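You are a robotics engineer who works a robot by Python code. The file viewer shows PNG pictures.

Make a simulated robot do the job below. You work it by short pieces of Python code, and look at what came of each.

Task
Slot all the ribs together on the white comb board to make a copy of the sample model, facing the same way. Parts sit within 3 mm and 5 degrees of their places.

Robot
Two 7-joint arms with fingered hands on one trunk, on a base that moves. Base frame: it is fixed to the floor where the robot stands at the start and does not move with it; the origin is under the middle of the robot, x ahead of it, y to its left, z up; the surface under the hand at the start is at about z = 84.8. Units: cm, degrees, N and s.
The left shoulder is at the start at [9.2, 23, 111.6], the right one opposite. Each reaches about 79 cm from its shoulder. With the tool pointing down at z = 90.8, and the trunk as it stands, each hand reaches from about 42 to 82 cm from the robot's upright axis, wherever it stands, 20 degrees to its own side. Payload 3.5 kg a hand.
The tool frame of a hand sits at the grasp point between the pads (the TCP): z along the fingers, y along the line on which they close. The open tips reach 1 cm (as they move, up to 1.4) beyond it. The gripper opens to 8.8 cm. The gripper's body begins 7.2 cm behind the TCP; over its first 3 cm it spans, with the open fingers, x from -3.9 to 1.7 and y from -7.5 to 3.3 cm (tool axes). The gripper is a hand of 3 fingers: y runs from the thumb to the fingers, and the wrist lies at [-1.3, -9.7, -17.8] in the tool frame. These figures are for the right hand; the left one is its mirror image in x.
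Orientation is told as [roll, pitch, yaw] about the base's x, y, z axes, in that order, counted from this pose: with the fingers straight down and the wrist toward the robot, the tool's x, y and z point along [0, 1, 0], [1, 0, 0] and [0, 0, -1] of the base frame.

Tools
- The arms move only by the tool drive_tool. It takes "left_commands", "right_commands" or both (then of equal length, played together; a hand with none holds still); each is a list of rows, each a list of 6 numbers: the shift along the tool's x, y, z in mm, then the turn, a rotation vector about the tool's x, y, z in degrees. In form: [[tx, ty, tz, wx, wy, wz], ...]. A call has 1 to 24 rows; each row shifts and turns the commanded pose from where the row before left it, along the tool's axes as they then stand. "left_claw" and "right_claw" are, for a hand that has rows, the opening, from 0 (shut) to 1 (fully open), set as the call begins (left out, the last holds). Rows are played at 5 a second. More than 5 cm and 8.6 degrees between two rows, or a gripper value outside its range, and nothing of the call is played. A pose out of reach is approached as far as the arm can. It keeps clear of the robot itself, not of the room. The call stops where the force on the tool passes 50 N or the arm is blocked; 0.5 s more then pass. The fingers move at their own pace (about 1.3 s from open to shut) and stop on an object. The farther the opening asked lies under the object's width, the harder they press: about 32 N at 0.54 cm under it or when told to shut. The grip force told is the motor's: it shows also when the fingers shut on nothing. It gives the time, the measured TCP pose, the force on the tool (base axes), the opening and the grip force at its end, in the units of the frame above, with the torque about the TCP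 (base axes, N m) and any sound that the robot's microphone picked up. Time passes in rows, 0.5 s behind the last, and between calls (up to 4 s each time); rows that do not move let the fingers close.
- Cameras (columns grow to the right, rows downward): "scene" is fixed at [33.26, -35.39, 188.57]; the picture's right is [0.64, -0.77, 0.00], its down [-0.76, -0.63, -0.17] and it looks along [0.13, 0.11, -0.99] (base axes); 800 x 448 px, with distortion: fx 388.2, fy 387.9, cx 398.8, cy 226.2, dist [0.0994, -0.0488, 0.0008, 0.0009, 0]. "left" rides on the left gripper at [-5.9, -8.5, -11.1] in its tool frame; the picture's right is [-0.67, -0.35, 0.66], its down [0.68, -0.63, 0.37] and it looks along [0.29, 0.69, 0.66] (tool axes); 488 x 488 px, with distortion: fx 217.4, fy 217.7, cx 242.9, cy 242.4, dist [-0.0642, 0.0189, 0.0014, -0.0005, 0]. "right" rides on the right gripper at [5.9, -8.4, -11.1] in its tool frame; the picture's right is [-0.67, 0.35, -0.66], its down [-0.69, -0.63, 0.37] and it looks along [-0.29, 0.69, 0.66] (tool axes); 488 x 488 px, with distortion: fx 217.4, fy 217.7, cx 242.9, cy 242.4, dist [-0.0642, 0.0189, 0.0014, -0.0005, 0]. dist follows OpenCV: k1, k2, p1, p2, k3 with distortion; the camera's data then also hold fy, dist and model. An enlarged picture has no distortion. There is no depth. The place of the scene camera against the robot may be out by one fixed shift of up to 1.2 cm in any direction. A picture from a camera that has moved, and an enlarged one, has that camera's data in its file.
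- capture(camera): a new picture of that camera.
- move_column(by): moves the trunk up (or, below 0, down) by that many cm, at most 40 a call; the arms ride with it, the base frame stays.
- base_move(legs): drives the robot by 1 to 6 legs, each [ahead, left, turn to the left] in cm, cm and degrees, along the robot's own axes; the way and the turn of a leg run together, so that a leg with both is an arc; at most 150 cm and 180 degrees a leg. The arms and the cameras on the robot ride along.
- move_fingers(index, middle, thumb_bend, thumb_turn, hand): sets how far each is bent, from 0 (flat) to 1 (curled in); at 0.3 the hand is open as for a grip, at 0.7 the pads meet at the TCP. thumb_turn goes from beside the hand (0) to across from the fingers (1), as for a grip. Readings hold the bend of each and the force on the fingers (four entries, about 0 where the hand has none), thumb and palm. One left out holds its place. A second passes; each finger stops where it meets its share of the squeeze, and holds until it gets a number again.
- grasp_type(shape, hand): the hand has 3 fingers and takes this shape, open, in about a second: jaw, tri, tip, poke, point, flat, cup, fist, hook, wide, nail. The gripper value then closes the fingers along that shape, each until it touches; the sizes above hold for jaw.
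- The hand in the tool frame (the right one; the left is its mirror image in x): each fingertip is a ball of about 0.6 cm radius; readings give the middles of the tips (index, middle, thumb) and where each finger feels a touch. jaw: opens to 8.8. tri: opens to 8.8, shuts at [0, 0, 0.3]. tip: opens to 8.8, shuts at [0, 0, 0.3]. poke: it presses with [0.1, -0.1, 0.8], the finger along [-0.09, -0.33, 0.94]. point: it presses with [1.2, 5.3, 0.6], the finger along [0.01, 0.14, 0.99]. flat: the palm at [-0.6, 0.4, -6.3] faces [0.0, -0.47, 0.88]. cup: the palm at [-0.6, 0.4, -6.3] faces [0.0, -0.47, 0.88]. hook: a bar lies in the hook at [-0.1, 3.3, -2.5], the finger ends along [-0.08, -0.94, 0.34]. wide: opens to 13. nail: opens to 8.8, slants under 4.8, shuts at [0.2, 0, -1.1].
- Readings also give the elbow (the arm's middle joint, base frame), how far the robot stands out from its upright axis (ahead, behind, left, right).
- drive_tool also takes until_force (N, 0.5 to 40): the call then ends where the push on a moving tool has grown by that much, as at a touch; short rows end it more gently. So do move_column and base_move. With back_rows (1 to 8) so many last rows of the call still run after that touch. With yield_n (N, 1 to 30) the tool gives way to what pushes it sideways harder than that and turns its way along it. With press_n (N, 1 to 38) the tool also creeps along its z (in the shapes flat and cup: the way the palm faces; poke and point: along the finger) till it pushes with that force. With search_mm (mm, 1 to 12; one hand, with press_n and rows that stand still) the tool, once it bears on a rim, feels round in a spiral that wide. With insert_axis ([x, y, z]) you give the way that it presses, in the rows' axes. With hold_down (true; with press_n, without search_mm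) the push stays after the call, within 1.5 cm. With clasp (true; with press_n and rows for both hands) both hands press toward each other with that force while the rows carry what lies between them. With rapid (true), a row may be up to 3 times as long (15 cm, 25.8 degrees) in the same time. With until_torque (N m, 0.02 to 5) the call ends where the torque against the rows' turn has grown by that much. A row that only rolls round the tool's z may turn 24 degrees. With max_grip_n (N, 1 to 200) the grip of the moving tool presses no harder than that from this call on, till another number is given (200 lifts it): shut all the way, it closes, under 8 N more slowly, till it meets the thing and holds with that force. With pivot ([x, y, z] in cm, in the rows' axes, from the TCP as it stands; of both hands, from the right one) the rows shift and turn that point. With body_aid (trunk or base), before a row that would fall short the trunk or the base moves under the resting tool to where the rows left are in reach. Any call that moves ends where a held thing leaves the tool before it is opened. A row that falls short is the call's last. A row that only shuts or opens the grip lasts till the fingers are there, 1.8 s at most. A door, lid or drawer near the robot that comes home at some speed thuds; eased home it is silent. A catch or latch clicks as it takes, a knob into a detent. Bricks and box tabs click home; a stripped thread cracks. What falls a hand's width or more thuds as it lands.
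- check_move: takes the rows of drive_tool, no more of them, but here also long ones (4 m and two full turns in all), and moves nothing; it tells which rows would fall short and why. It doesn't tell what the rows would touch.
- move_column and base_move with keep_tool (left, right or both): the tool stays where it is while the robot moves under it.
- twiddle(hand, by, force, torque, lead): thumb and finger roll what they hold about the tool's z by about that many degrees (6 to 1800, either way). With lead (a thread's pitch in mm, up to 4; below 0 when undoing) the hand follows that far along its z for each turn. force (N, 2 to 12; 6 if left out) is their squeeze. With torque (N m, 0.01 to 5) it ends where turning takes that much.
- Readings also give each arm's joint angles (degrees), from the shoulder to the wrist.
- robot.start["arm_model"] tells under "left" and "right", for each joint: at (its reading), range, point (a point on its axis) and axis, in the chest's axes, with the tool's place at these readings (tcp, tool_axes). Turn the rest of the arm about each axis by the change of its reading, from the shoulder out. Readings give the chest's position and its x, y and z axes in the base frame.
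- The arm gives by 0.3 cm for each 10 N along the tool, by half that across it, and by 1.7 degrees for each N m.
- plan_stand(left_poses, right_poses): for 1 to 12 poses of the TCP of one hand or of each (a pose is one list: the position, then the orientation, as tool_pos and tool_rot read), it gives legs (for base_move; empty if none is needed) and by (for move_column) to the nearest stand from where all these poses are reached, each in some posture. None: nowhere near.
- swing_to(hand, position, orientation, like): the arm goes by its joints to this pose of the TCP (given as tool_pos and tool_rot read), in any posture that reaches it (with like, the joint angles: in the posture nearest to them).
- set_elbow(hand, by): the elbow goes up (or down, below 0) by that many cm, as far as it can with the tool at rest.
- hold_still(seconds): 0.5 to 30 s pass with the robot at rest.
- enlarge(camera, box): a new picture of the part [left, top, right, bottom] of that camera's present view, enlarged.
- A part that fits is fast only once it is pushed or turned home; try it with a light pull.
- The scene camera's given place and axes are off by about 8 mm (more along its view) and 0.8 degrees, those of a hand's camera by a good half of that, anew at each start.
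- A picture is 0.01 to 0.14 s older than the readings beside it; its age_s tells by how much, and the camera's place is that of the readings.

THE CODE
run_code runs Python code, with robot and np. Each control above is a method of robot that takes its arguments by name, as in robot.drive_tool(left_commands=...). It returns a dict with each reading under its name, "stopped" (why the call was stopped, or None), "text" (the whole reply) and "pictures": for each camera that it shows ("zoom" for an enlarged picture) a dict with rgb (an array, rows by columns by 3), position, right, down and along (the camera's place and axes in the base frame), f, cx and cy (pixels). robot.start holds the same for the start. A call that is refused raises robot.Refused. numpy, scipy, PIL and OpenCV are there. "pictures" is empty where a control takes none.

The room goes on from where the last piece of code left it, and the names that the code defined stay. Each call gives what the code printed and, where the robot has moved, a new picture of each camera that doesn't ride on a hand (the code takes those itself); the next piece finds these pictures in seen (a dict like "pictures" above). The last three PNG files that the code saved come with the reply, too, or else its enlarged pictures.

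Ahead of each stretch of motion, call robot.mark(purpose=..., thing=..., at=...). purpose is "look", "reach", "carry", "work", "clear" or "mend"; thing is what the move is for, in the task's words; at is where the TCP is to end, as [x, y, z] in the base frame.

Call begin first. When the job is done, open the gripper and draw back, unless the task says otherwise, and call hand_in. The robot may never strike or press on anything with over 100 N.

Request:
begin()

```text
The code runs in /workdir/runs/start0.
clock: 0.0
left_tool_pos: [46.42, 5.63, 117.74]
left_tool_rot: [0.1, 0.1, 0.1]
left_ft_force: [0.4, -0.6, 0.2]
left_moment: [-0.01, 0.02, 0.01]
left_width: 8.77
left_gripper_force: 0.1
left_shape: jaw
left_bend: [0.3, 0.3, 0.3, 0.97]
left_finger forces: [0.0, 0.0, 0.0, 0.0, 0.0, 0.0]
left_fingertips: [[-0.46, 4.89, 0.24], [0.9, 4.98, 0.3], [0.08, -5.03, 0.16]]
left_joint angles: [133.6, 57.8, -73.8, 106.7, 130.4, -113.2, 116.3]
left_elbow: [30.77, 34.35, 129.38]
right_tool_pos: [43.63, -35.46, 110.01]
right_tool_rot: [0.0, 0.1, 0.0]
right_ft_force: [0.5, -0.1, -0.1]
right_moment: [0.02, -0.04, -0.02]
right_width: 8.73
right_gripper_force: 0.1
right_shape: jaw
right_bend: [0.3, 0.3, 0.3, 0.97]
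right_finger forces: [0.1, 0.0, 0.0, 0.1, 0.1, 0.0]
right_fingertips: [[0.53, 4.79, 0.18], [-0.87, 4.96, 0.27], [-0.06, -4.95, 0.08]]
right_joint angles: [19.5, 103.5, 25.0, 119.8, 124.1, -97.7, 70.1]
right_elbow: [12.19, -52.67, 117.22]
trunk travel left (down, up): [-17.5, 28.0]
robot x, y, heading: [-0.14, -0.08, -0.1]
stands out: [52.8, 23.0, 40.1, 60.0]
chest position: [3.48, 0.08, 109.52]
chest axes: [[0.9782, 0.0002, -0.2078], [0.0, 1.0, 0.0011], [0.2078, -0.0011, 0.9782]]
at 0 s; pictures: scene
```

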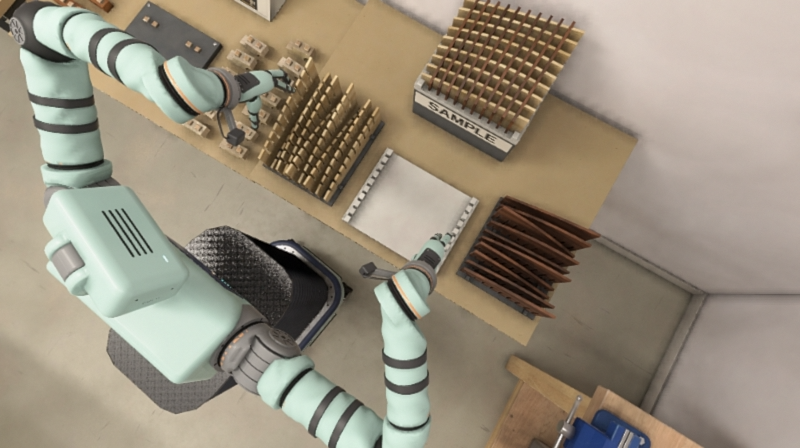

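```python
import numpy as np, cv2
from PIL import Image
print(robot.start.keys())
print(robot.start['arm_model'])
p=robot.start['pictures']['scene']
print({k:v for k,v in p.items() if k!='rgb'})
def save(name,rgb): Image.fromarray(np.asarray(rgb).astype(np.uint8)).save(name)
Z={}
for n,b in dict(sample=[400,0,600,170],light=[240,40,400,220],dark=[440,180,620,340]).items():
    r=robot.enlarge(camera='scene',box=b)
    Z[n]=r['pictures']['zoom']; save(n+'.png',Z[n]['rgb']); print(Z[n]['rgb'].shape,{k:v for k,v in Z[n].items() if k!='rgb'})
```

```text
dict_keys(['stopped', 'text', 'clock', 'left_tool_pos', 'left_tool_rot', 'left_ft_force', 'left_moment', 'left_width', 'left_gripper_force', 'left_shape', 'left_bend', 'left_finger forces', 'left_fingertips', 'left_joint angles', 'left_elbow', 'right_tool_pos', 'right_tool_rot', 'right_ft_force', 'right_moment', 'right_width', 'right_gripper_force', 'right_shape', 'right_bend', 'right_finger forces', 'right_fingertips', 'right_joint angles', 'right_elbow', 'trunk travel left (down, up)', 'robot x, y, heading', 'stands out', 'chest position', 'chest axes', 'pictures', 'arm_model'])
{'left': {'at': [133.65, 57.78, -73.81, 106.72, 130.44, -113.25, 116.26], 'range': [[-66.0, 170.0], [-23.0, 147.0], [-147.0, 147.0], [2.0, 144.0], [-164.0, 164.0], [-164.0, 164.0], [-172.0, 172.0]], 'point': [[3.65, 17.42, 0.05], [5.09, 23.17, 3.26], [10.03, 27.39, 9.54], [22.32, 34.69, 25.3], [24.87, 26.28, 29.14], [26.62, 7.22, 32.54], [30.78, 7.21, 28.94]], 'axis': [[0.0007, -0.9557, -0.2945], [-0.6924, -0.2129, 0.6894], [-0.5475, -0.4673, -0.6942], [0.7959, -0.0347, -0.6044], [-0.0899, 0.9805, -0.1747], [-0.8866, 0.3825, -0.2602], [-0.756, 0.0006, 0.6546]], 'slides': [False, False, False, False, False, False, False], 'tcp': [39.82, 5.93, 17.18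], 'tool_axes': [[-0.0003, 1.0, -0.0013], [0.9777, 0.0006, 0.2099], [0.2099, -0.0012, -0.9777]]}, 'right': {'at': [19.48, 103.52, 25.02, 119.78, 124.14, -97.71, 70.11], 'range': [[-66.0, 170.0], [-23.0, 147.0], [-147.0, 147.0], [2.0, 144.0], [-164.0, 164.0], [-164.0, 164.0], [-172.0, 172.0]], 'point': [[3.65, -17.18, 0.09], [4.31, -23.89, 0.21], [4.49, -32.66, 2.36], [6.98, -52.6, 9.34], [13.61, -48.92, 15.22], [25.41, -36.49, 24.37], [29.57, -36.49, 20.77]], 'axis': [[-0.0011, -0.955, 0.2965], [-0.9418, -0.0987, -0.3213], [0.0204, -0.971, 0.2383], [-0.7024, 0.1557, 0.6946], [0.6074, 0.6398, 0.4708], [0.9111, -0.295, 0.2878], [0.7555, -0.0013, -0.6552]], 'slides': [False, False, False, False, False, False, False], 'tcp': [38.61, -35.24, 9.01], 'tool_axes': [[0.0008, 1.0, -0.001], [0.9779, -0.0006, 0.209], [0.209, -0.0011, -0.9779]]}}
{'position': array([ 33.26, -35.39, 188.57]), 'right': array([ 0.6374, -0.7705,  0.    ]), 'down': array([-0.7594, -0.6282, -0.1693]), 'along': array([ 0.1305,  0.1079, -0.9856]), 'f': 388.2, 'cx': 398.8, 'cy': 226.2, 'fy': 387.9, 'dist': array([ 0.0994, -0.0488,  0.0008,  0.0009,  0.    ]), 'model': 'radial', 'age_s': 0.079}
(448, 800, 3) {'position': array([ 33.26, -35.39, 188.57]), 'right': array([ 0.6374, -0.7705,  0.    ]), 'down': array([-0.7594, -0.6282, -0.1693]), 'along': array([ 0.1305,  0.1079, -0.9856]), 'f': 1049.6, 'cx': 133.1, 'cy': 596.5, 'age_s': 0.079}
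(448, 800, 3) {'position': array([ 33.26, -35.39, 188.57]), 'right': array([ 0.6374, -0.7705,  0.    ]), 'down': array([-0.7594, -0.6282, -0.1693]), 'along': array([ 0.1305,  0.1079, -0.9856]), 'f': 984.2, 'cx': 596.9, 'cy': 463.6, 'age_s': 0.079}
(448, 800, 3) {'position': array([ 33.26, -35.39, 188.57]), 'right': array([ 0.6374, -0.7705,  0.    ]), 'down': array([-0.7594, -0.6282, -0.1693]), 'along': array([ 0.1305,  0.1079, -0.9856]), 'f': 1094.2, 'cx': 39.2, 'cy': 130.0, 'age_s': 0.079}
at 0 s; pictures: sample.png, light.png, dark.png
```

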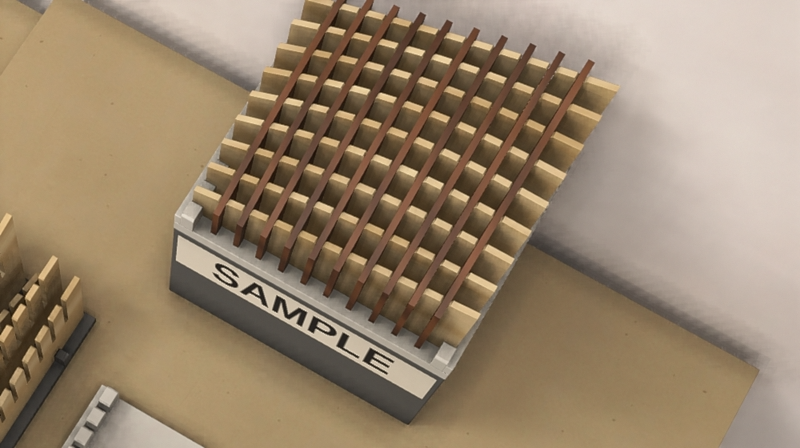

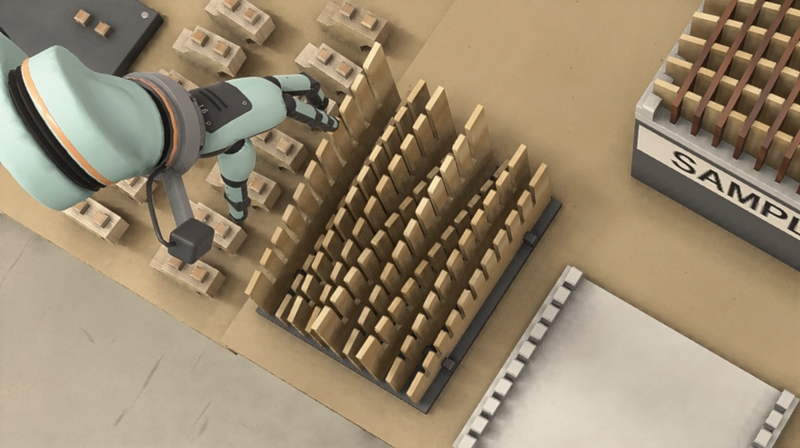

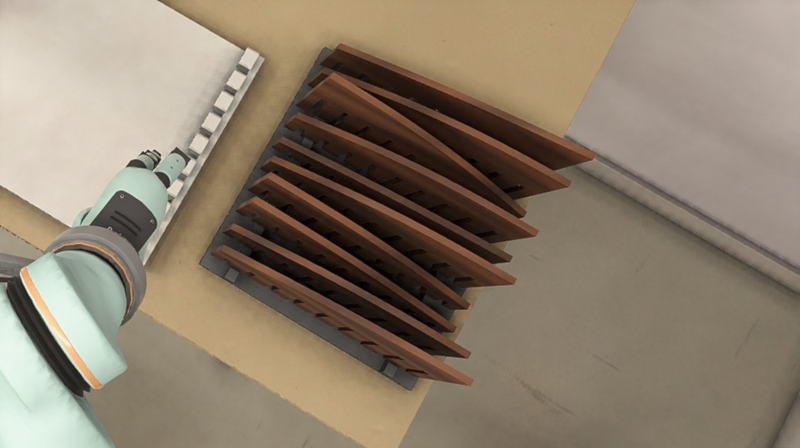

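```python
for c in ['left','right']:
    r=robot.capture(camera=c); Z[c+'0']=r['pictures'][c]
    im=Image.fromarray(Z[c+'0']['rgb']).resize((976,976),Image.LANCZOS); im.save(c+'0.png')
    print({k:v for k,v in Z[c+'0'].items() if k!='rgb'})
r=robot.enlarge(camera='scene',box=[330,135,490,275]); Z['board']=r['pictures']['zoom']; save('board.png',Z['board']['rgb'])
```

```text
{'position': array([ 38.04,  -0.33, 128.97]), 'right': array([-0.3478, -0.6698, -0.6561]), 'down': array([-0.6314,  0.6846, -0.3642]), 'along': array([ 0.6931,  0.2876, -0.661 ]), 'f': 217.4, 'cx': 242.9, 'cy': 242.4, 'fy': 217.7, 'dist': array([-0.0642,  0.0189,  0.0014, -0.0005,  0.    ]), 'model': 'radial', 'age_s': 0.081}
{'position': array([ 35.23, -29.59, 121.03]), 'right': array([ 0.349 , -0.6705,  0.6546]), 'down': array([-0.631 , -0.6847, -0.3648]), 'along': array([ 0.6928, -0.2858, -0.6621]), 'f': 217.4, 'cx': 242.9, 'cy': 242.4, 'fy': 217.7, 'dist': array([-0.0642,  0.0189,  0.0014, -0.0005,  0.    ]), 'model': 'radial', 'age_s': 0.089}
at 0 s; pictures: left0.png, right0.png, board.png
```

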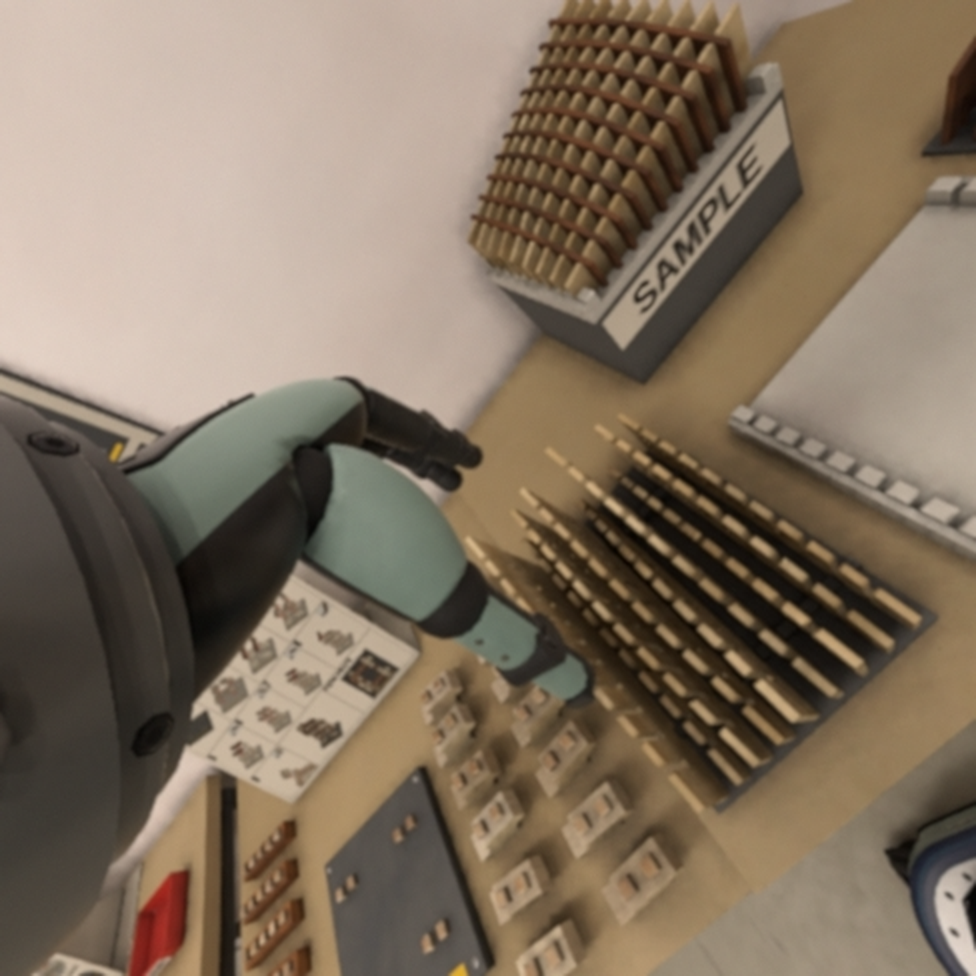

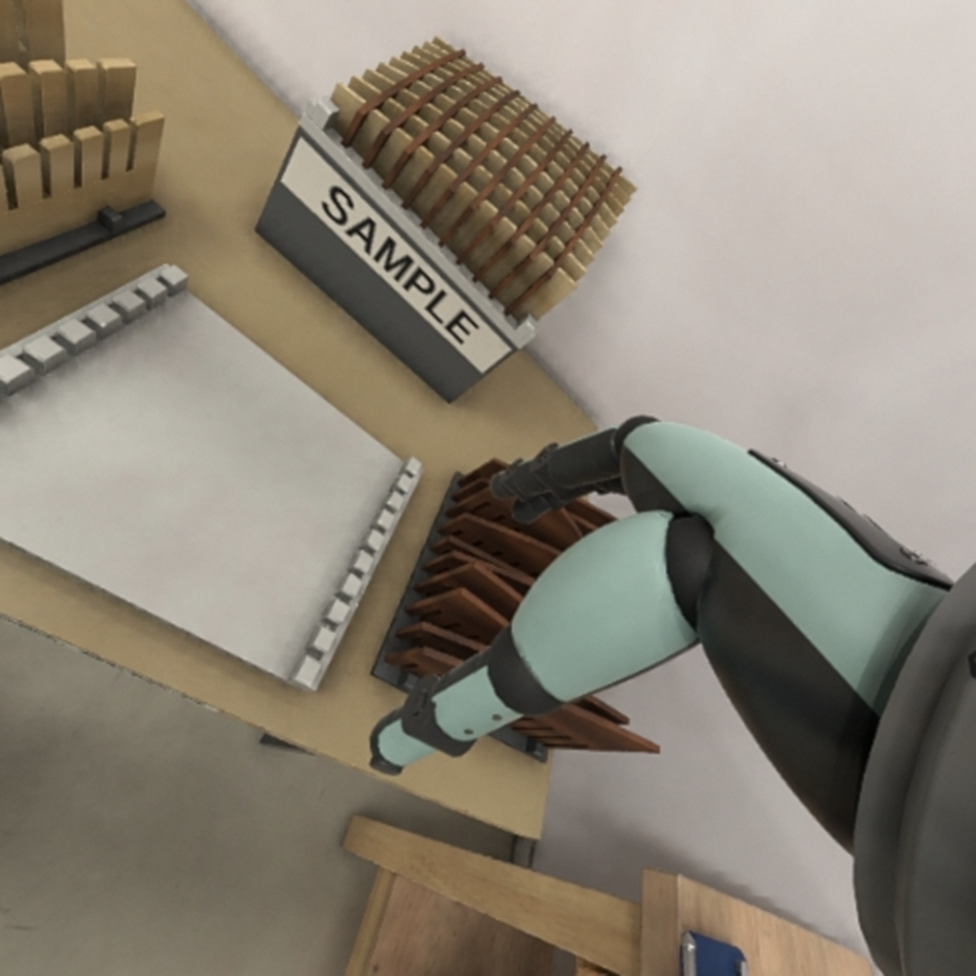

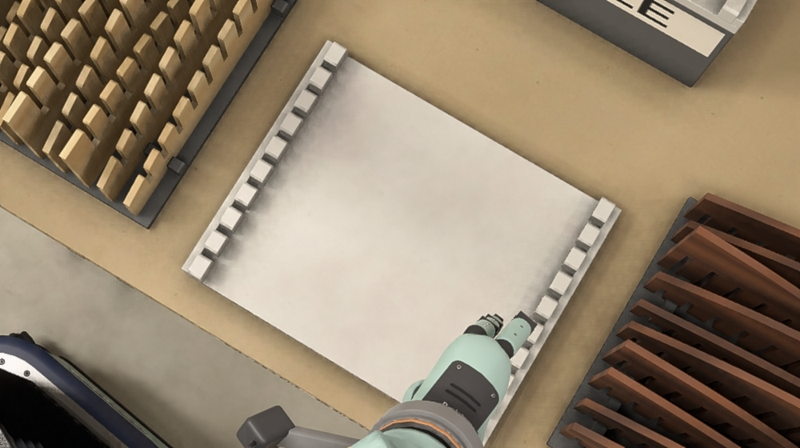

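```python
import pickle, os
def cam(p):
    R=np.array([p['right'],p['down'],p['along']],float)
    u,s,vt=np.linalg.svd(R); R=u@vt
    return dict(C=np.array(p['position'],float),R=R,f=p['f'],fy=p.get('fy',p['f']),cx=p['cx'],cy=p['cy'],dist=p.get('dist',None))
def mosaic(camera,box,zoom=6):
    W,H=(800,448) if camera=='scene' else (488,488)
    bw,bh=W/zoom,H/zoom
    xs=np.linspace(box[0],max(box[0],box[2]-bw),max(1,int(np.ceil((box[2]-box[0]-bw)/(bw*0.8)))+1))
    ys=np.linspace(box[1],max(box[1],box[3]-bh),max(1,int(np.ceil((box[3]-box[1]-bh)/(bh*0.8)))+1))
    tiles=[]
    for y in ys:
        for x in xs:
            b=[int(x),int(y),min(W,int(x+bw)),min(H,int(y+bh))]
            tiles.append(robot.enlarge(camera=camera,box=b)['pictures']['zoom'])
    f=(388.2 if camera=='scene' else 217.4)*zoom
    x0=min((-t['cx'])/t['f'] for t in tiles); x1=max((t['rgb'].shape[1]-t['cx'])/t['f'] for t in tiles)
    y0=min((-t['cy'])/t['f'] for t in tiles); y1=max((t['rgb'].shape[0]-t['cy'])/t['f'] for t in tiles)
    w,h=int((x1-x0)*f),int((y1-y0)*f); cx,cy=-x0*f,-y0*f
    acc=np.zeros((h,w,3),np.float32); ws=np.zeros((h,w),np.float32)
    for t in tiles:
        s=f/t['f']; M=np.array([[s,0,cx-s*t['cx']],[0,s,cy-s*t['cy']]])
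        hh,ww=t['rgb'].shape[:2]
        wt=np.minimum.outer(np.minimum(np.arange(hh)+1,hh-np.arange(hh)),np.minimum(np.arange(ww)+1,ww-np.arange(ww))).astype(np.float32)**2
        a=cv2.warpAffine(t['rgb'].astype(np.float32),M,(w,h),flags=cv2.INTER_CUBIC,borderMode=cv2.BORDER_REPLICATE); b=cv2.warpAffine(wt,M,(w,h))
        acc+=a*b[...,None]; ws+=b
    out=dict(tiles[0]); out.update(rgb=np.clip(acc/np.maximum(ws,1e-6)[...,None],0,255).astype(np.uint8),f=f,cx=cx,cy=cy)
    return out
import time
t0=time.time()
S0=mosaic('scene',[240,0,660,360]); print(S0['rgb'].shape,S0['f'],S0['cx'],S0['cy'],time.time()-t0)
save('S0.png',S0['rgb'])
```

```text
(2126, 2473, 3) 2329.2 944.5075071731402 1331.855338168325 42.798933267593384
at 0 s; pictures: none, as the robot has not moved
```

View /workdir/runs/start0/S0.png

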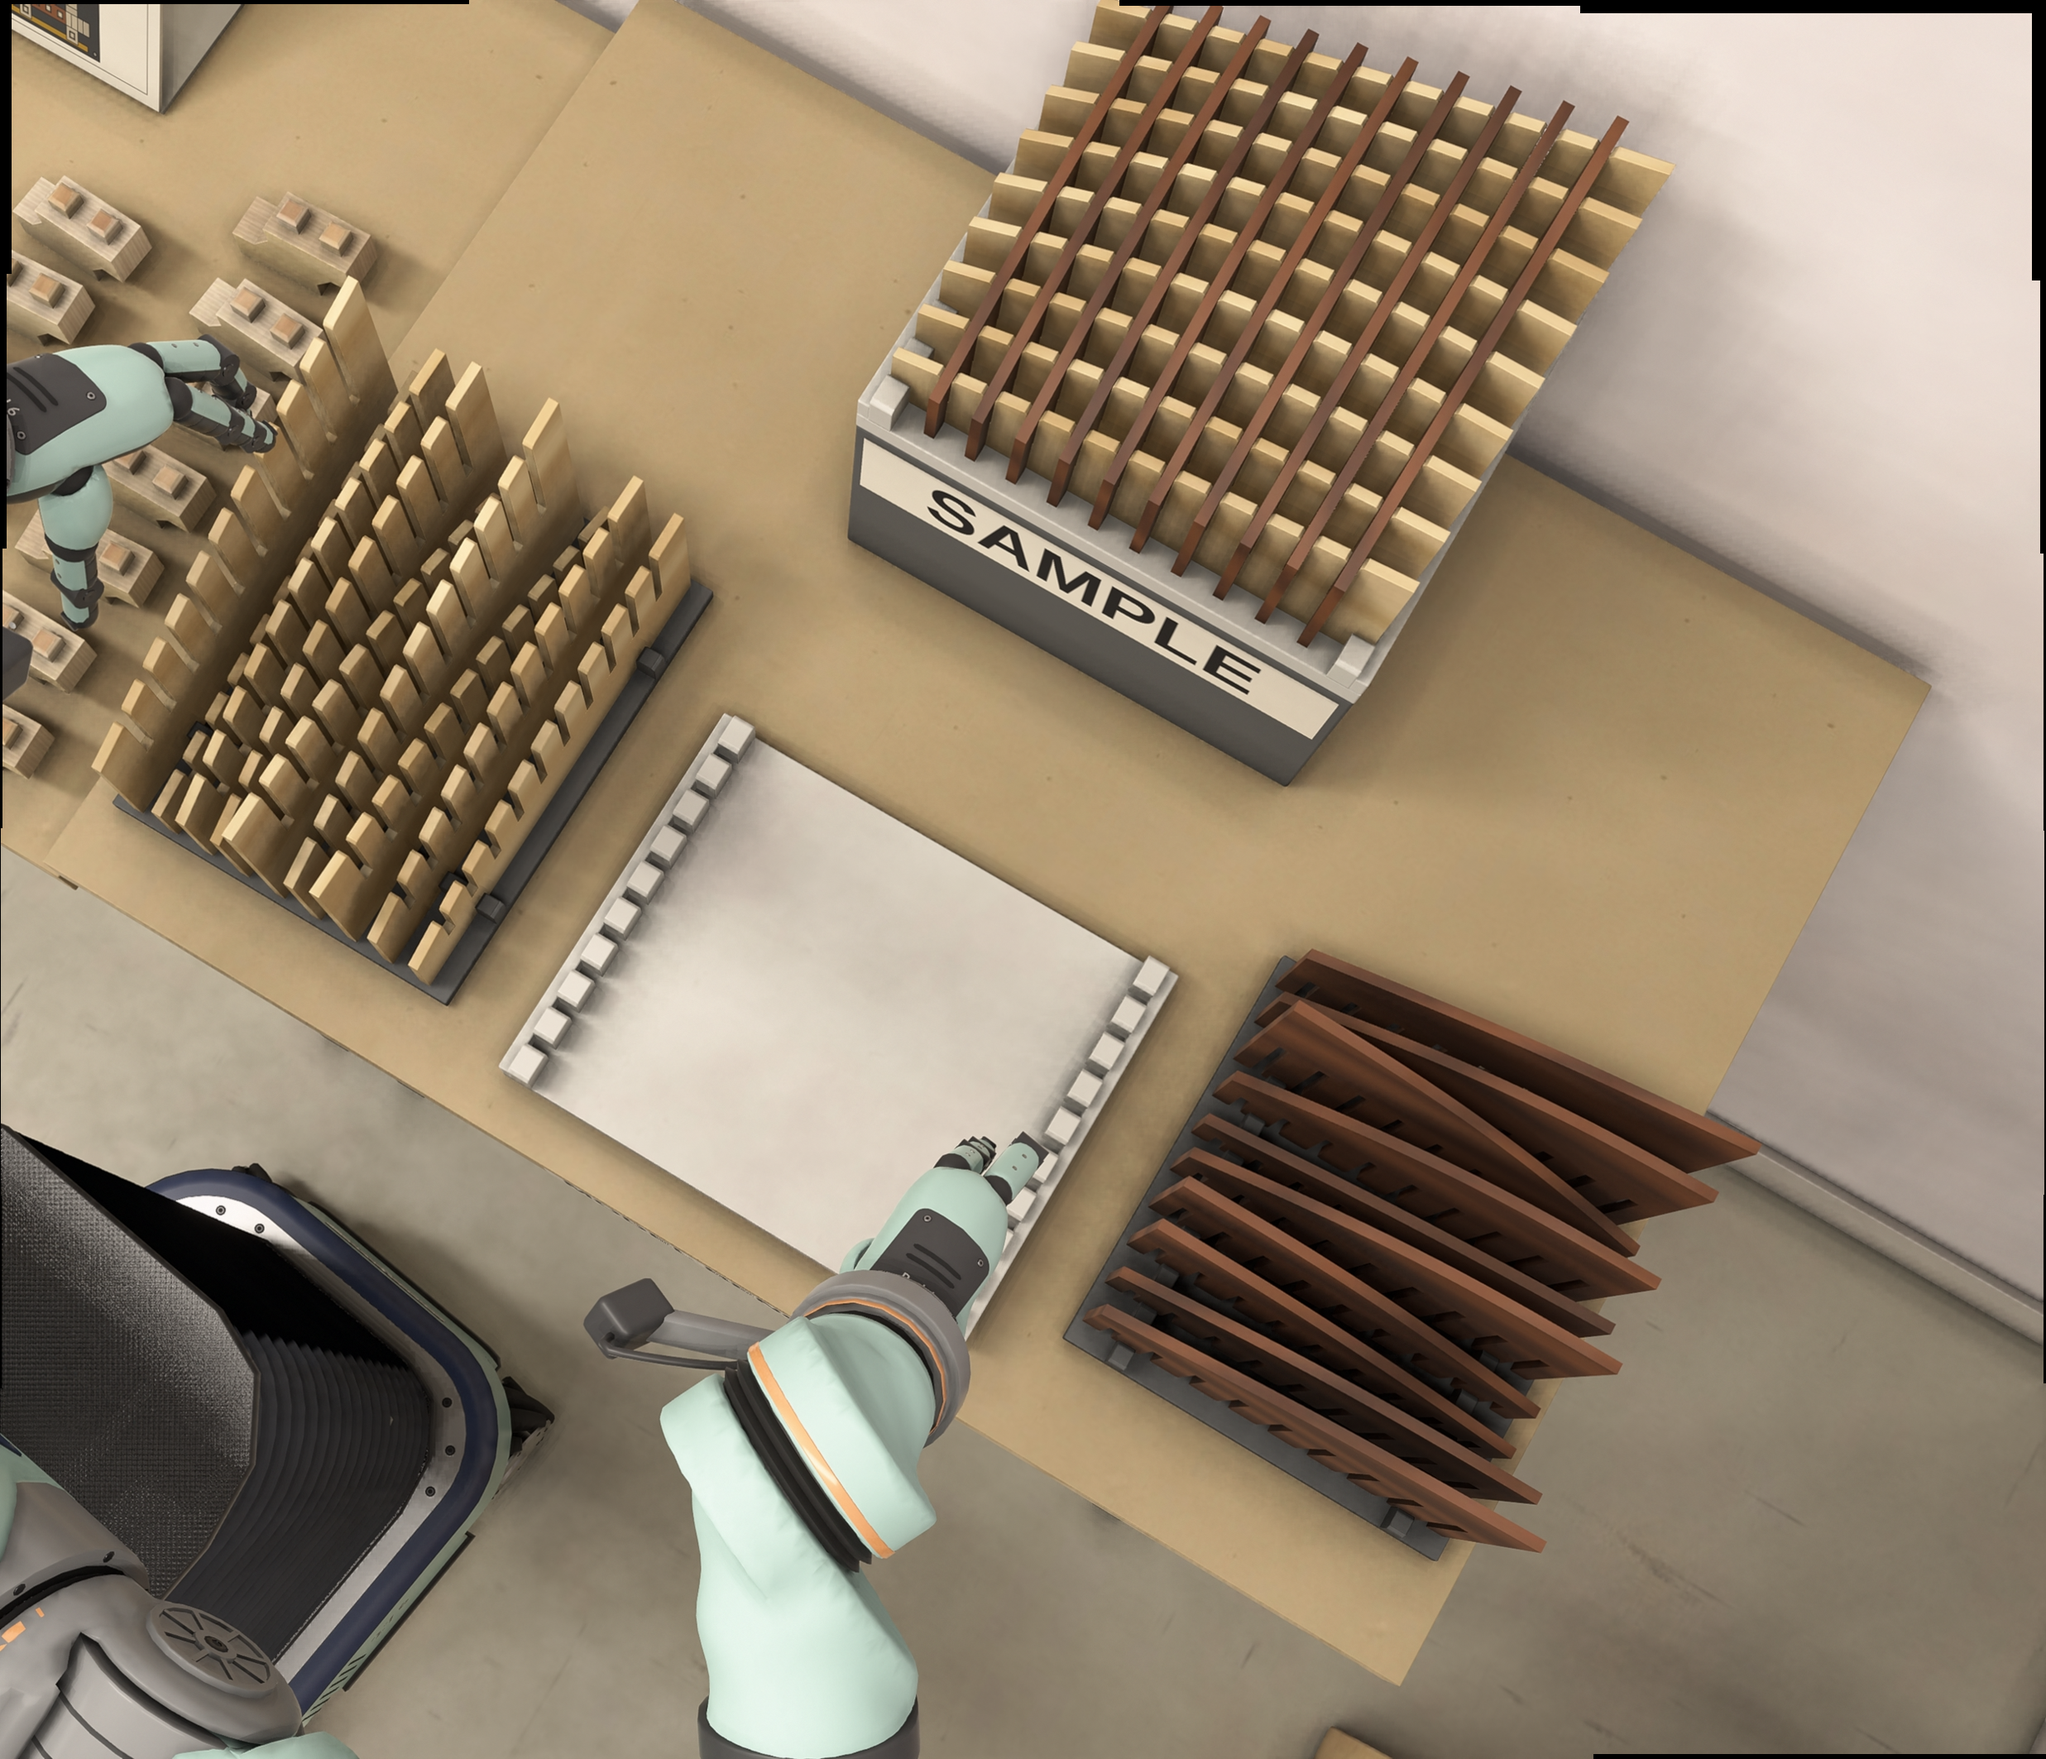

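```python
t0=time.time()
L0=mosaic('left',[220,0,488,420],zoom=4); print(L0['rgb'].shape,L0['f'],L0['cx'],L0['cy'],time.time()-t0)
R0=mosaic('right',[0,0,345,430],zoom=4); print(R0['rgb'].shape,R0['f'],R0['cx'],R0['cy'],time.time()-t0)
save('L0.png',L0['rgb']); save('R0.png',R0['rgb'])
pickle.dump(dict(S0=S0,L0=L0,R0=R0),open('m0.pkl','wb'))
```

```text
(1784, 1148, 3) 869.6 106.79491998983998 1030.6732658417698 15.384757041931152
(1822, 1473, 3) 869.6 1029.0320969151992 1030.178917957836 38.436410903930664
at 0 s; pictures: L0.png, R0.png
```

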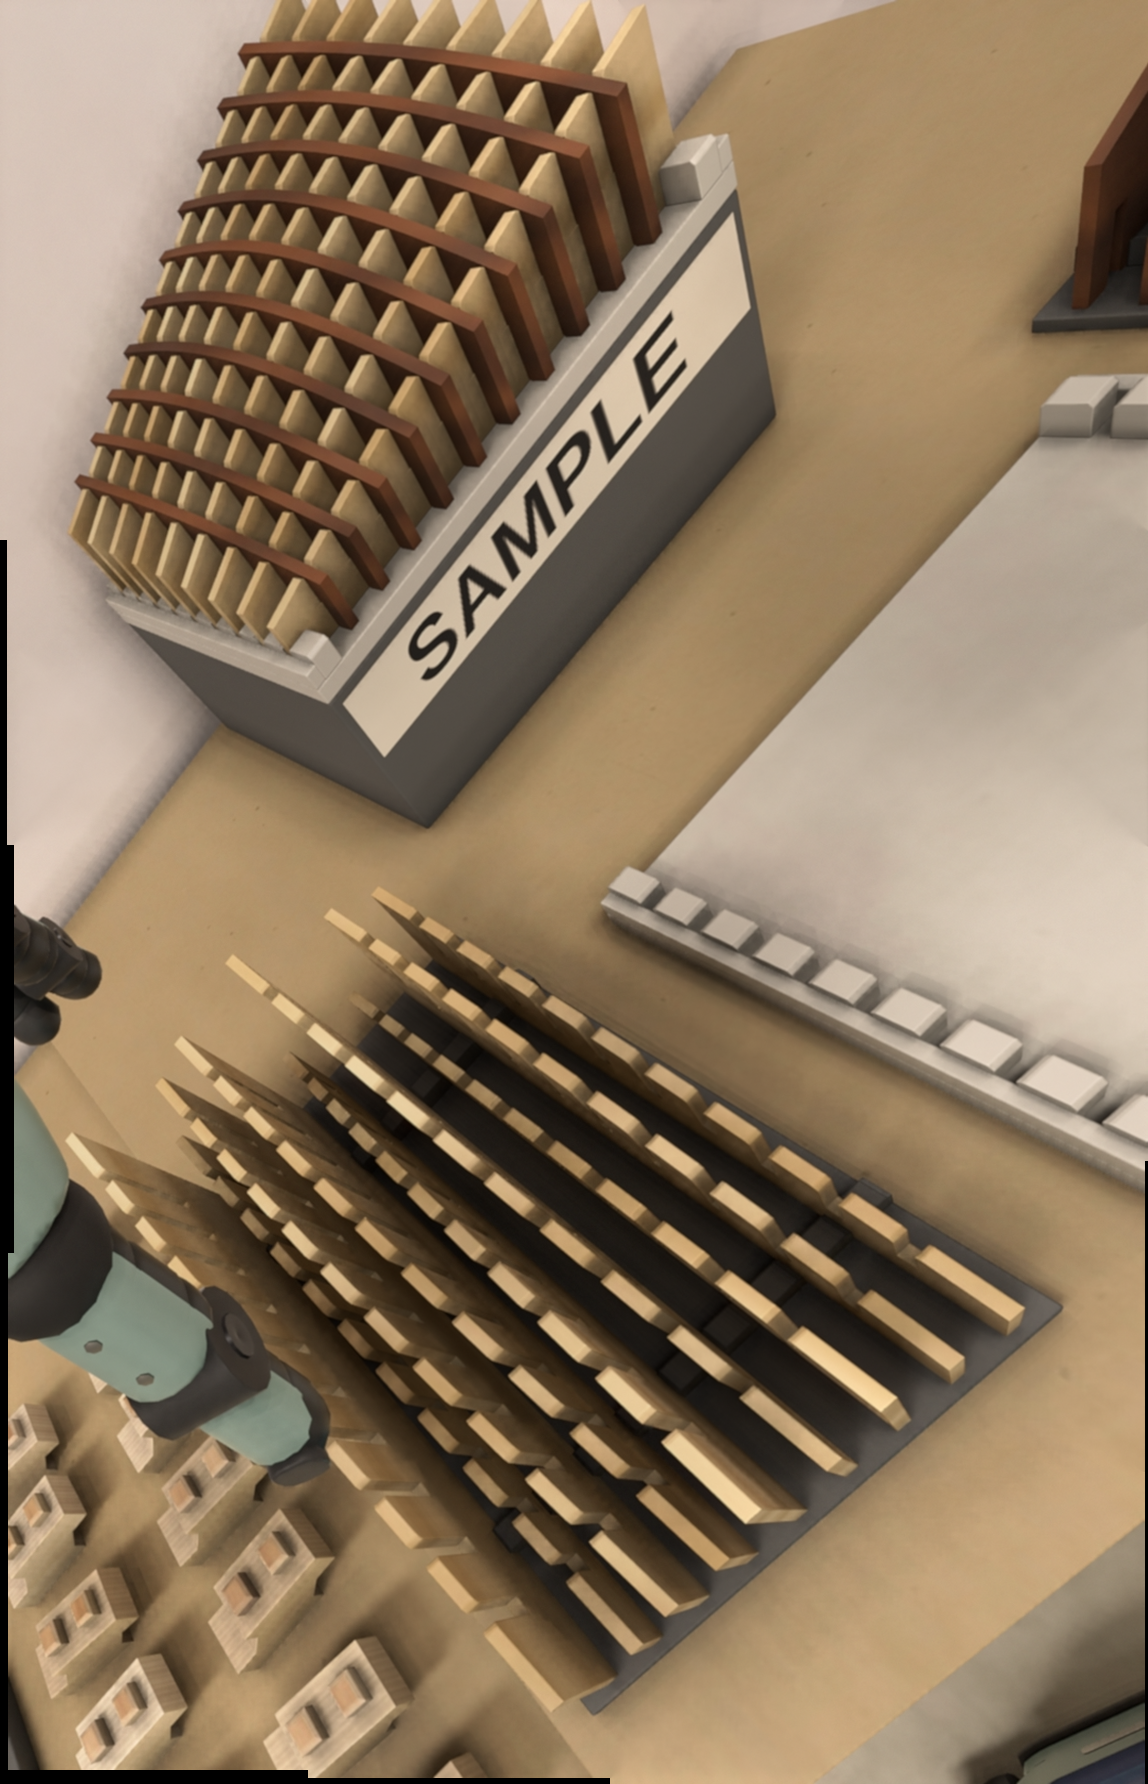

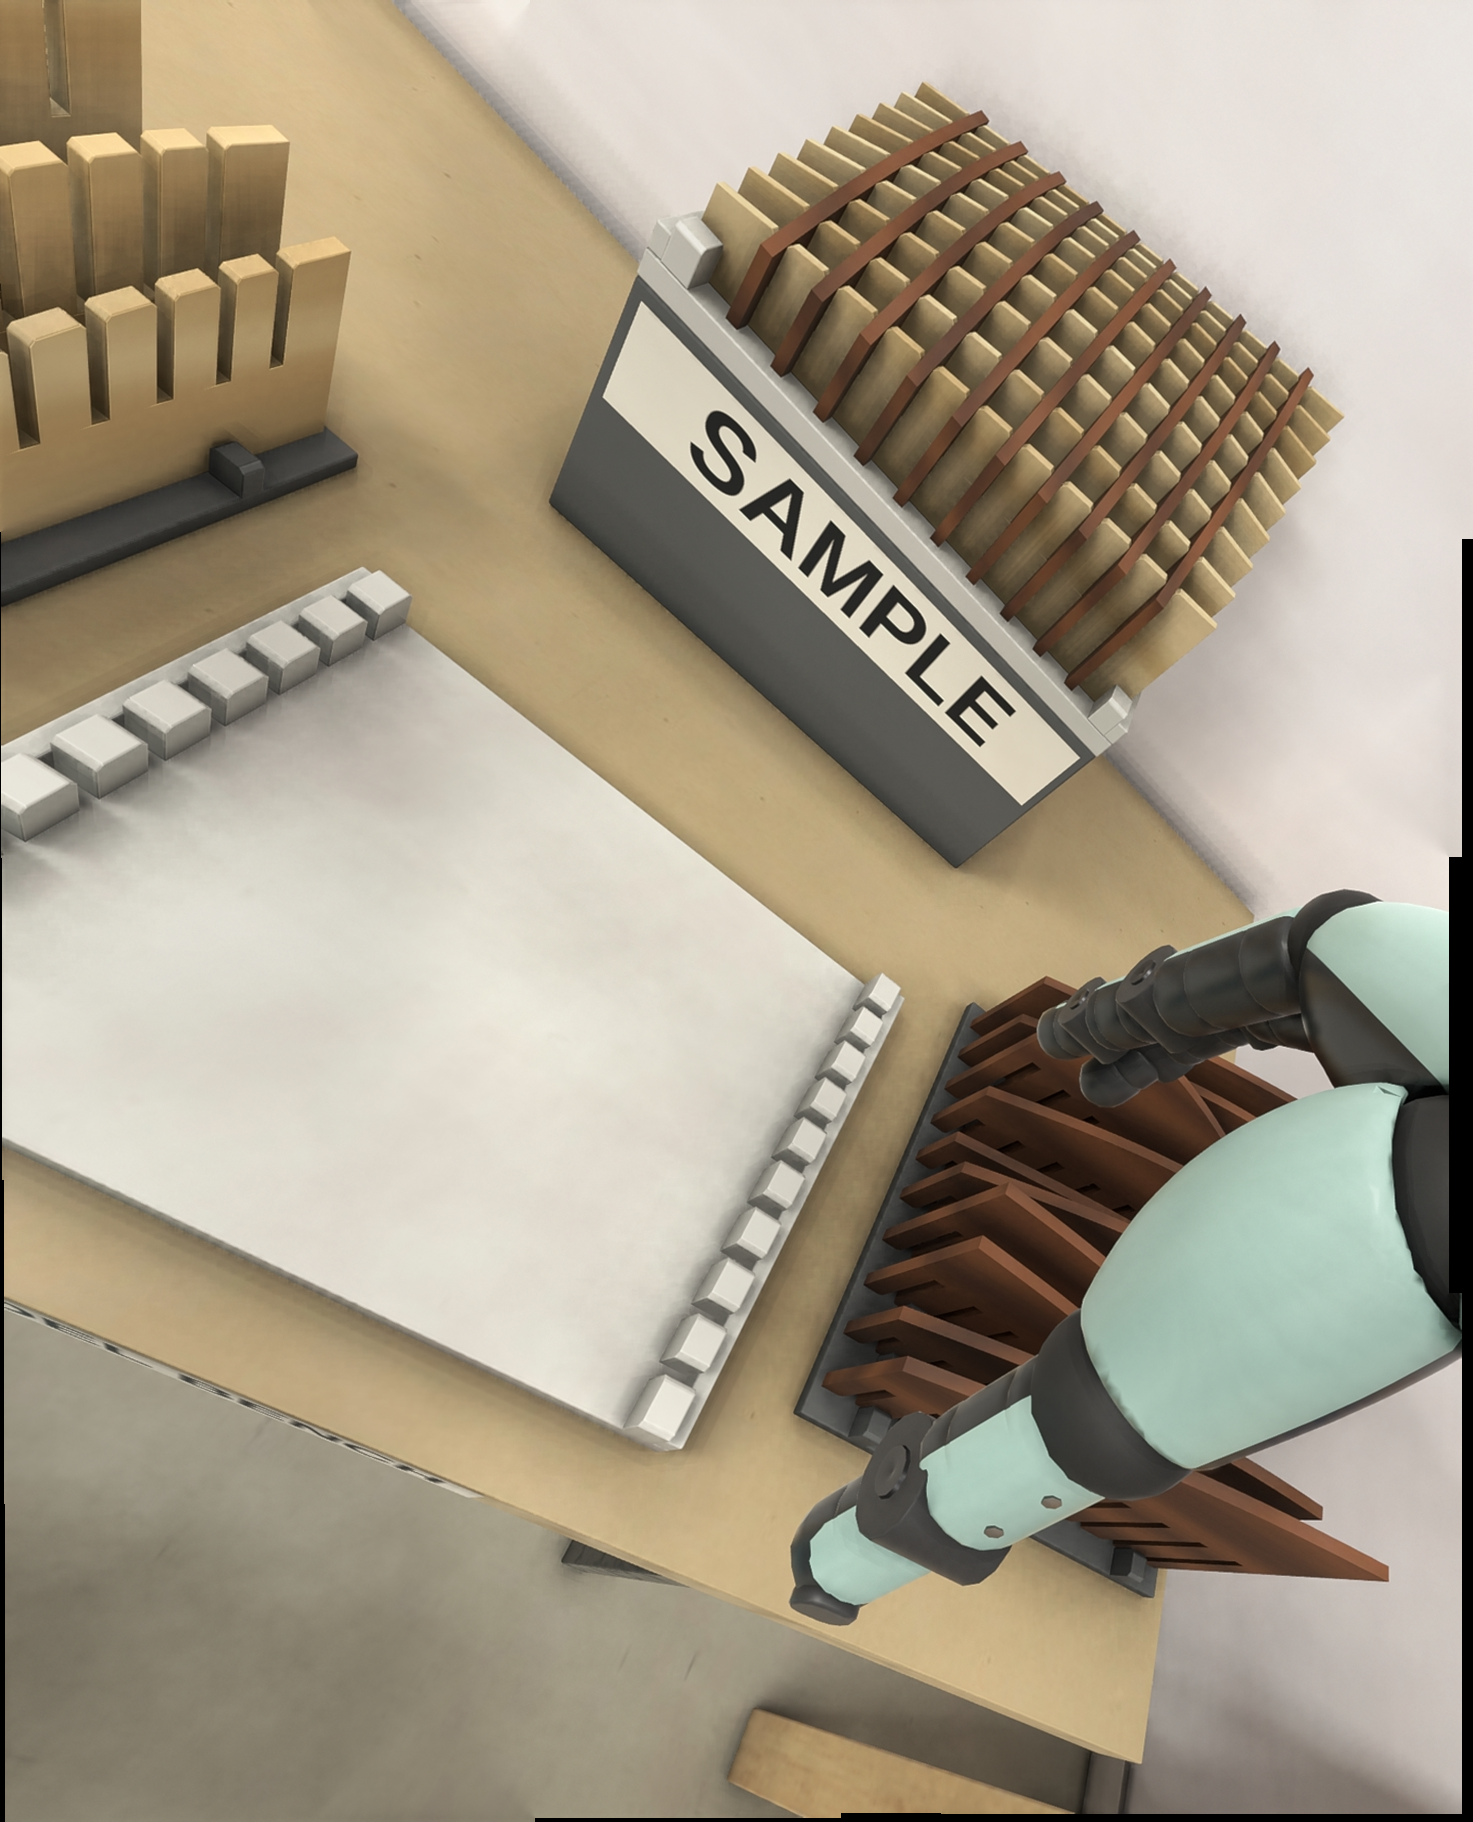

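```python
from PIL import ImageDraw
from scipy.optimize import least_squares
from scipy.spatial.transform import Rotation as Rot
IM=dict(S=S0,L=L0,R=R0)
k=2473/2072
PT={
'bxFL':dict(S=(859*k,545*k),L=(428,828),R=(549,502)),
'bxFR':dict(S=(1302*k,796*k),L=(776,414),R=(956,868)),
'lbTL':dict(S=(875*k,443*k),L=(343,704),R=(641,302)),
'lbBL':dict(S=(871*k,491*k),L=(384,757),R=(603,399)),
'lbTR':dict(S=(1355*k,713*k),L=(734,212),R=(1080,757)),
'lbBR':dict(S=(1329*k,749*k),L=(751,308),R=(1022,805)),
'tbFR':dict(S=(1956*k,694*k),L=(736,49),R=(1254,914)),
'tbNR':dict(S=(1418*k,1706*k),R=(1142,1763)),
'lrFR':dict(S=(722*k,600*k),R=(357,457)),
'lrNR':dict(S=(453*k,1015*k),L=(1062,1306)),
'lrNL':dict(S=(114*k,813*k),L=(594,1712)),
'drFL':dict(S=(1298*k,968*k),L=(1033,320),R=(972,1003)),
'drNL':dict(S=(1077*k,1353*k),R=(795,1411)),
'drNR':dict(S=(1453*k,1580*k),R=(1152,1596)),
}
def montage(items,name,half=20,sc=5,ncol=7):
    n=len(items); nr=(n+ncol-1)//ncol; s=2*half*sc
    out=Image.new('RGB',(ncol*(s+4),nr*(s+4)),'white'); d=ImageDraw.Draw(out)
    for i,(lab,rgb,(u,v)) in enumerate(items):
        M=np.array([[sc,0,s/2-sc*u],[0,sc,s/2-sc*v]],float)
        c=cv2.warpAffine(rgb,M,(s,s),flags=cv2.INTER_CUBIC)
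        x,y=(i%ncol)*(s+4),(i//ncol)*(s+4)
        out.paste(Image.fromarray(c),(x,y))
        for a,b in[((-12,0),(-4,0)),((4,0),(12,0)),((0,-12),(0,-4)),((0,4),(0,12))]:
            d.line([(x+s/2+a[0],y+s/2+a[1]),(x+s/2+b[0],y+s/2+b[1])],fill='red')
        d.text((x+2,y+2),f'{lab} {u:.1f},{v:.1f}',fill='blue')
    out.save(name)
montage([(n+c,IM[c]['rgb'],uv) for n,d in PT.items() for c,uv in d.items()],'m.png')
```

```text
at 0 s; pictures: m.png
```

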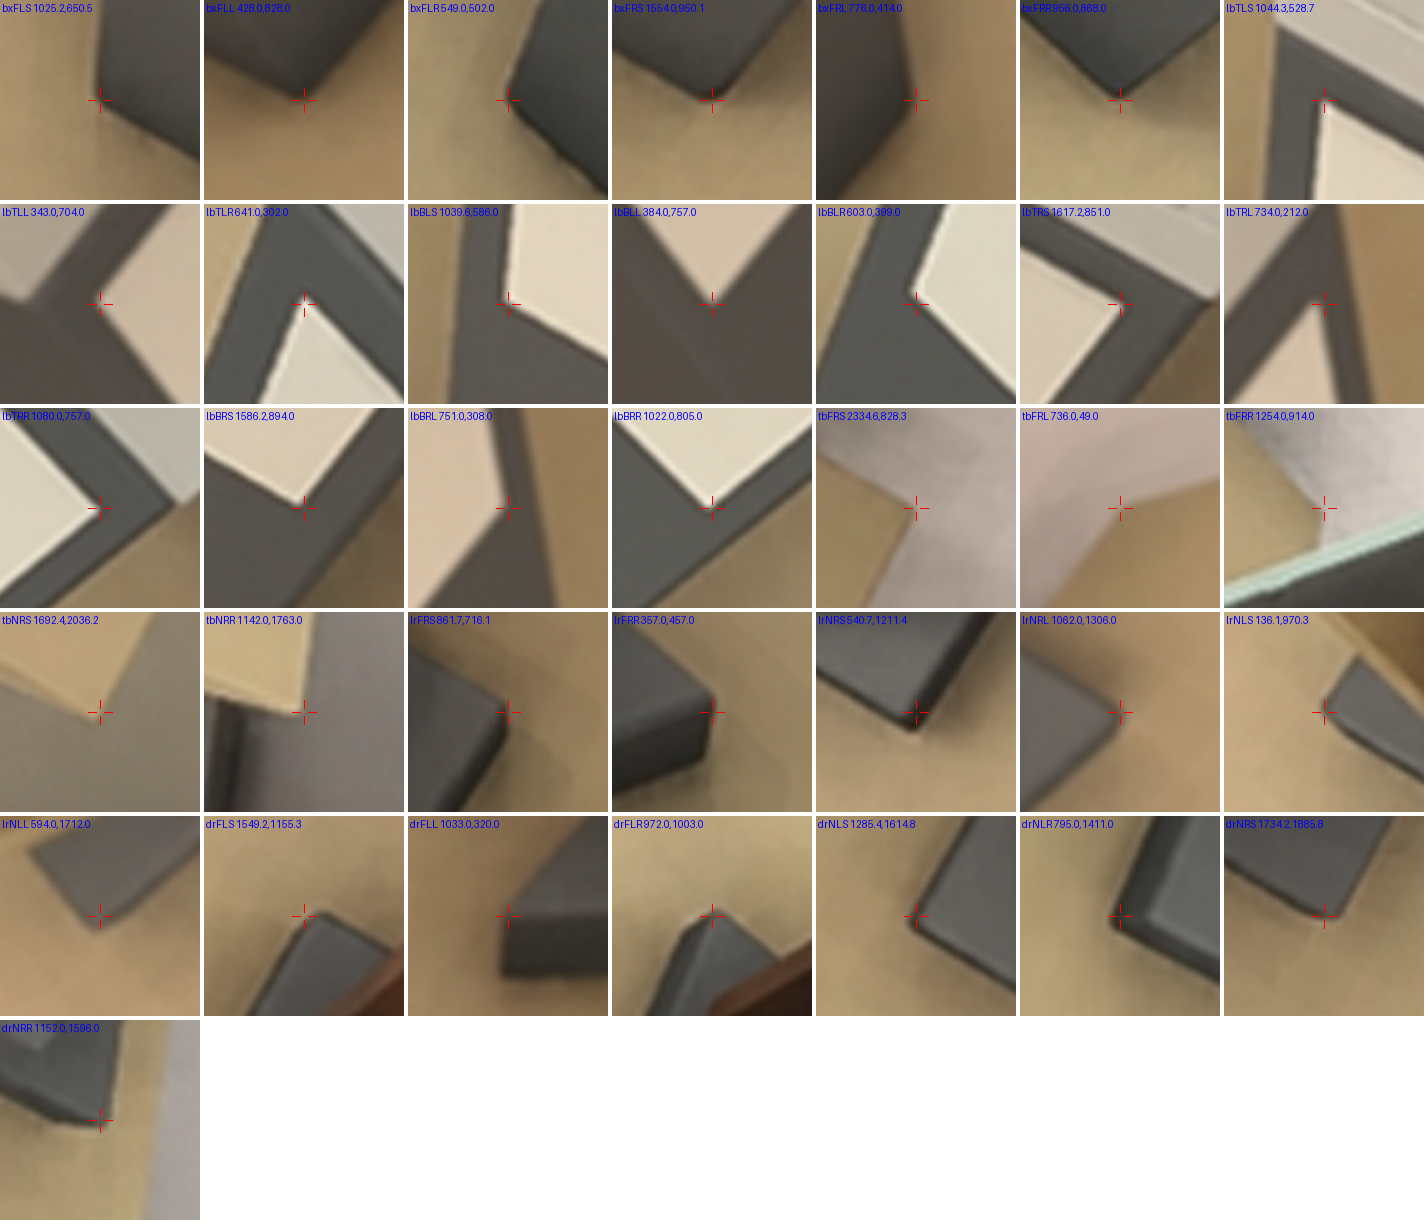

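```python
PT={
'bxFL':dict(S=(1024,650.5),L=(428,828),R=(549,502)),
'bxFR':dict(S=(1554,951),L=(776,414),R=(956,868)),
'lbTL':dict(S=(1043.8,528.7),L=(342.5,704),R=(641,301)),
'lbBL':dict(S=(1038.5,585.5),L=(384,757),R=(602,398)),
'lbTR':dict(S=(1617.4,851.2),L=(734,210.5),R=(1080,757.3)),
'lbBR':dict(S=(1585.5,894),L=(750.5,308),R=(1021.5,805.5)),
'tbFR':dict(S=(2334.6,828.6),L=(736,48.5),R=(1254,914.3)),
'tbNR':dict(S=(1692.4,2037.5),R=(1142,1763.5)),
'lrFR':dict(S=(861.7,715),R=(357.5,454.5)),
'lrNR':dict(S=(537.5,1212),L=(1062,1306)),
'lrNL':dict(S=(136.1,970.3),L=(592,1714)),
'drFL':dict(S=(1552.5,1154),L=(1032,320),R=(973,1001.5)),
'drNLb':dict(S=(1284,1616),R=(793.5,1412.5)),
'drNR':dict(S=(1737,1886),R=(1154,1596)),
}
def proj(c,X):
    X=np.asarray(X,float); q=(X-c['C'])@c['R'].T
    x=q[...,0]/q[...,2]; y=q[...,1]/q[...,2]
    if c.get('dist') is not None:
        k1,k2,p1,p2,k3=c['dist']; r2=x*x+y*y; g=1+k1*r2+k2*r2*r2+k3*r2**3
        x,y=x*g+2*p1*x*y+p2*(r2+2*x*x), y*g+p1*(r2+2*y*y)+2*p2*x*y
    return np.stack([c['f']*x+c['cx'],c['fy']*y+c['cy']],-1)
def ray(c,uv):
    uv=np.asarray(uv,float)
    if c.get('dist') is not None:
        K=np.array([[c['f'],0,c['cx']],[0,c['fy'],c['cy']],[0,0,1]])
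        xy=cv2.undistortPoints(uv.reshape(-1,1,2),K,np.array(c['dist'])).reshape(uv.shape)
    else: xy=np.stack([(uv[...,0]-c['cx'])/c['f'],(uv[...,1]-c['cy'])/c['fy']],-1)
    d=np.concatenate([xy,np.ones(xy.shape[:-1]+(1,))],-1)@c['R']
    return d/np.linalg.norm(d,axis=-1,keepdims=True)
def onz(c,uv,z):
    d=ray(c,uv); return c['C']+d*((z-c['C'][2])/d[...,2])[...,None]
def tri(obs):
    A=np.zeros((3,3)); b=np.zeros(3)
    for c,uv in obs:
        d=ray(c,uv); P=np.eye(3)-np.outer(d,d); A+=P; b+=P@c['C']
    return np.linalg.solve(A,b)
def mkcam(p):
    c=cam(p)
    if c['dist'] is None: c['fy']=c['f']
    return c
def pert(c,x):
    o=dict(c); o['C']=c['C']+x[:3]; o['R']=c['R']@Rot.from_rotvec(np.radians(x[3:6])).as_matrix().T; return o
C0={n:mkcam(p) for n,p in IM.items()}
names=list(PT)
X0=np.array([tri([(C0[c],uv) for c,uv in PT[n].items()]) for n in names])
sig=dict(S=(1.0,0.6),L=(0.35,0.35),R=(0.35,0.35))
def res(x):
    cs={n:pert(C0[n],x[6*i:6*i+6]) for i,n in enumerate('SLR')}; X=x[18:].reshape(-1,3); r=[]
    for n,P in zip(names,X):
        for c,uv in PT[n].items(): r+=list((proj(cs[c],P)-uv)/0.8)
    for i,n in enumerate('SLR'): r+=list(x[6*i:6*i+3]/sig[n][0])+list(x[6*i+3:6*i+6]/sig[n][1])
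    zt=[X[names.index(n),2] for n in['bxFL','bxFR','tbFR','drNLb']]
    r+=list((zt-np.mean(zt))/0.04)+[(np.mean(zt)-84.8)/0.2]
    return np.array(r)
s=least_squares(res,np.r_[np.zeros(18),X0.ravel()],loss='soft_l1')
np.set_printoptions(precision=2,suppress=True,linewidth=160)
print(s.x[:18].reshape(3,6)); CC={n:pert(C0[n],s.x[6*i:6*i+6]) for i,n in enumerate('SLR')}
for n,P,P0 in zip(names,s.x[18:].reshape(-1,3),X0): print(n,P,P0,[ (c,np.round(proj(CC[c],P)-uv,1)) for c,uv in PT[n].items()])
```

```text
[[ 0.65 -0.45 -0.33 -0.12 -0.13 -0.38]
 [-0.78  0.02  0.09 -0.12  0.02 -0.23]
 [ 0.36  0.03 -0.   -0.35 -0.3   0.14]]
bxFL [75.73 -7.02 84.78] [74.95 -6.64 85.47] [('S', array([0.3, 0.2])), ('L', array([-0.2, -0. ])), ('R', array([-0.2, -0.1]))]
bxFR [ 79.72 -35.4   84.8 ] [ 79.2  -34.73  85.06] [('S', array([ 0.2, -0.1])), ('L', array([0.1, 0.3])), ('R', array([-0. ,  0.1]))]
lbTL [75.74 -7.51 96.72] [75.03 -7.12 97.19] [('S', array([ 0.1, -0.1])), ('L', array([ 0.1, -0.3])), ('R', array([-0.4,  0.1]))]
lbBL [75.73 -7.52 91.77] [74.99 -7.13 92.33] [('S', array([0.4, 0. ])), ('L', array([0.2, 0.3])), ('R', array([-0.1, -0.3]))]
lbTR [ 79.49 -34.9   96.84] [ 79.08 -34.28  96.9 ] [('S', array([-0.1,  0.1])), ('L', array([-0.2, -0.1])), ('R', array([0.1, 0.2]))]
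lbBR [ 79.56 -34.93  91.81] [ 79.11 -34.29  91.96] [('S', array([-0.1, -0.4])), ('L', array([ 0.1, -0.2])), ('R', array([-0.2,  0.3]))]
tbFR [107.75 -60.16  84.78] [107.47 -59.44  84.57] [('S', array([-0.2, -0.4])), ('L', array([ 0.1, -0.2])), ('R', array([0.3, 0.4]))]
tbNR [ 44.42 -69.11  84.68] [ 43.7  -68.37  84.92] [('S', array([-0.1,  0.2])), ('R', array([ 0.1, -0.2]))]
lrFR [68.16 -3.27 85.32] [67.48 -2.67 85.23] [('S', array([-0.3, -0. ])), ('R', array([0.2, 0.1]))]
lrNR [40.46 -7.17 85.37] [40.22 -6.81 87.18] [('S', array([ 0., -0.])), ('L', array([0., 0.]))]
lrNL [37.4  14.72 85.07] [37.11 13.94 88.08] [('S', array([ 0.1, -0.1])), ('L', array([0. , 0.1]))]
drFL [ 71.65 -41.1   85.41] [ 71.26 -40.44  85.59] [('S', array([-0.1,  0.3])), ('L', array([-0.2,  0. ])), ('R', array([ 0.3, -0. ]))]
drNLb [ 47.52 -44.5   84.78] [ 46.49 -43.68  86.16] [('S', array([-0.2,  0.5])), ('R', array([ 0.1, -0.4]))]
drNR [ 50.68 -66.64  85.42] [ 49.89 -65.87  85.7 ] [('S', array([ 0.1, -0.3])), ('R', array([-0. ,  0.3]))]
at 0 s; pictures: none, as the robot has not moved
```

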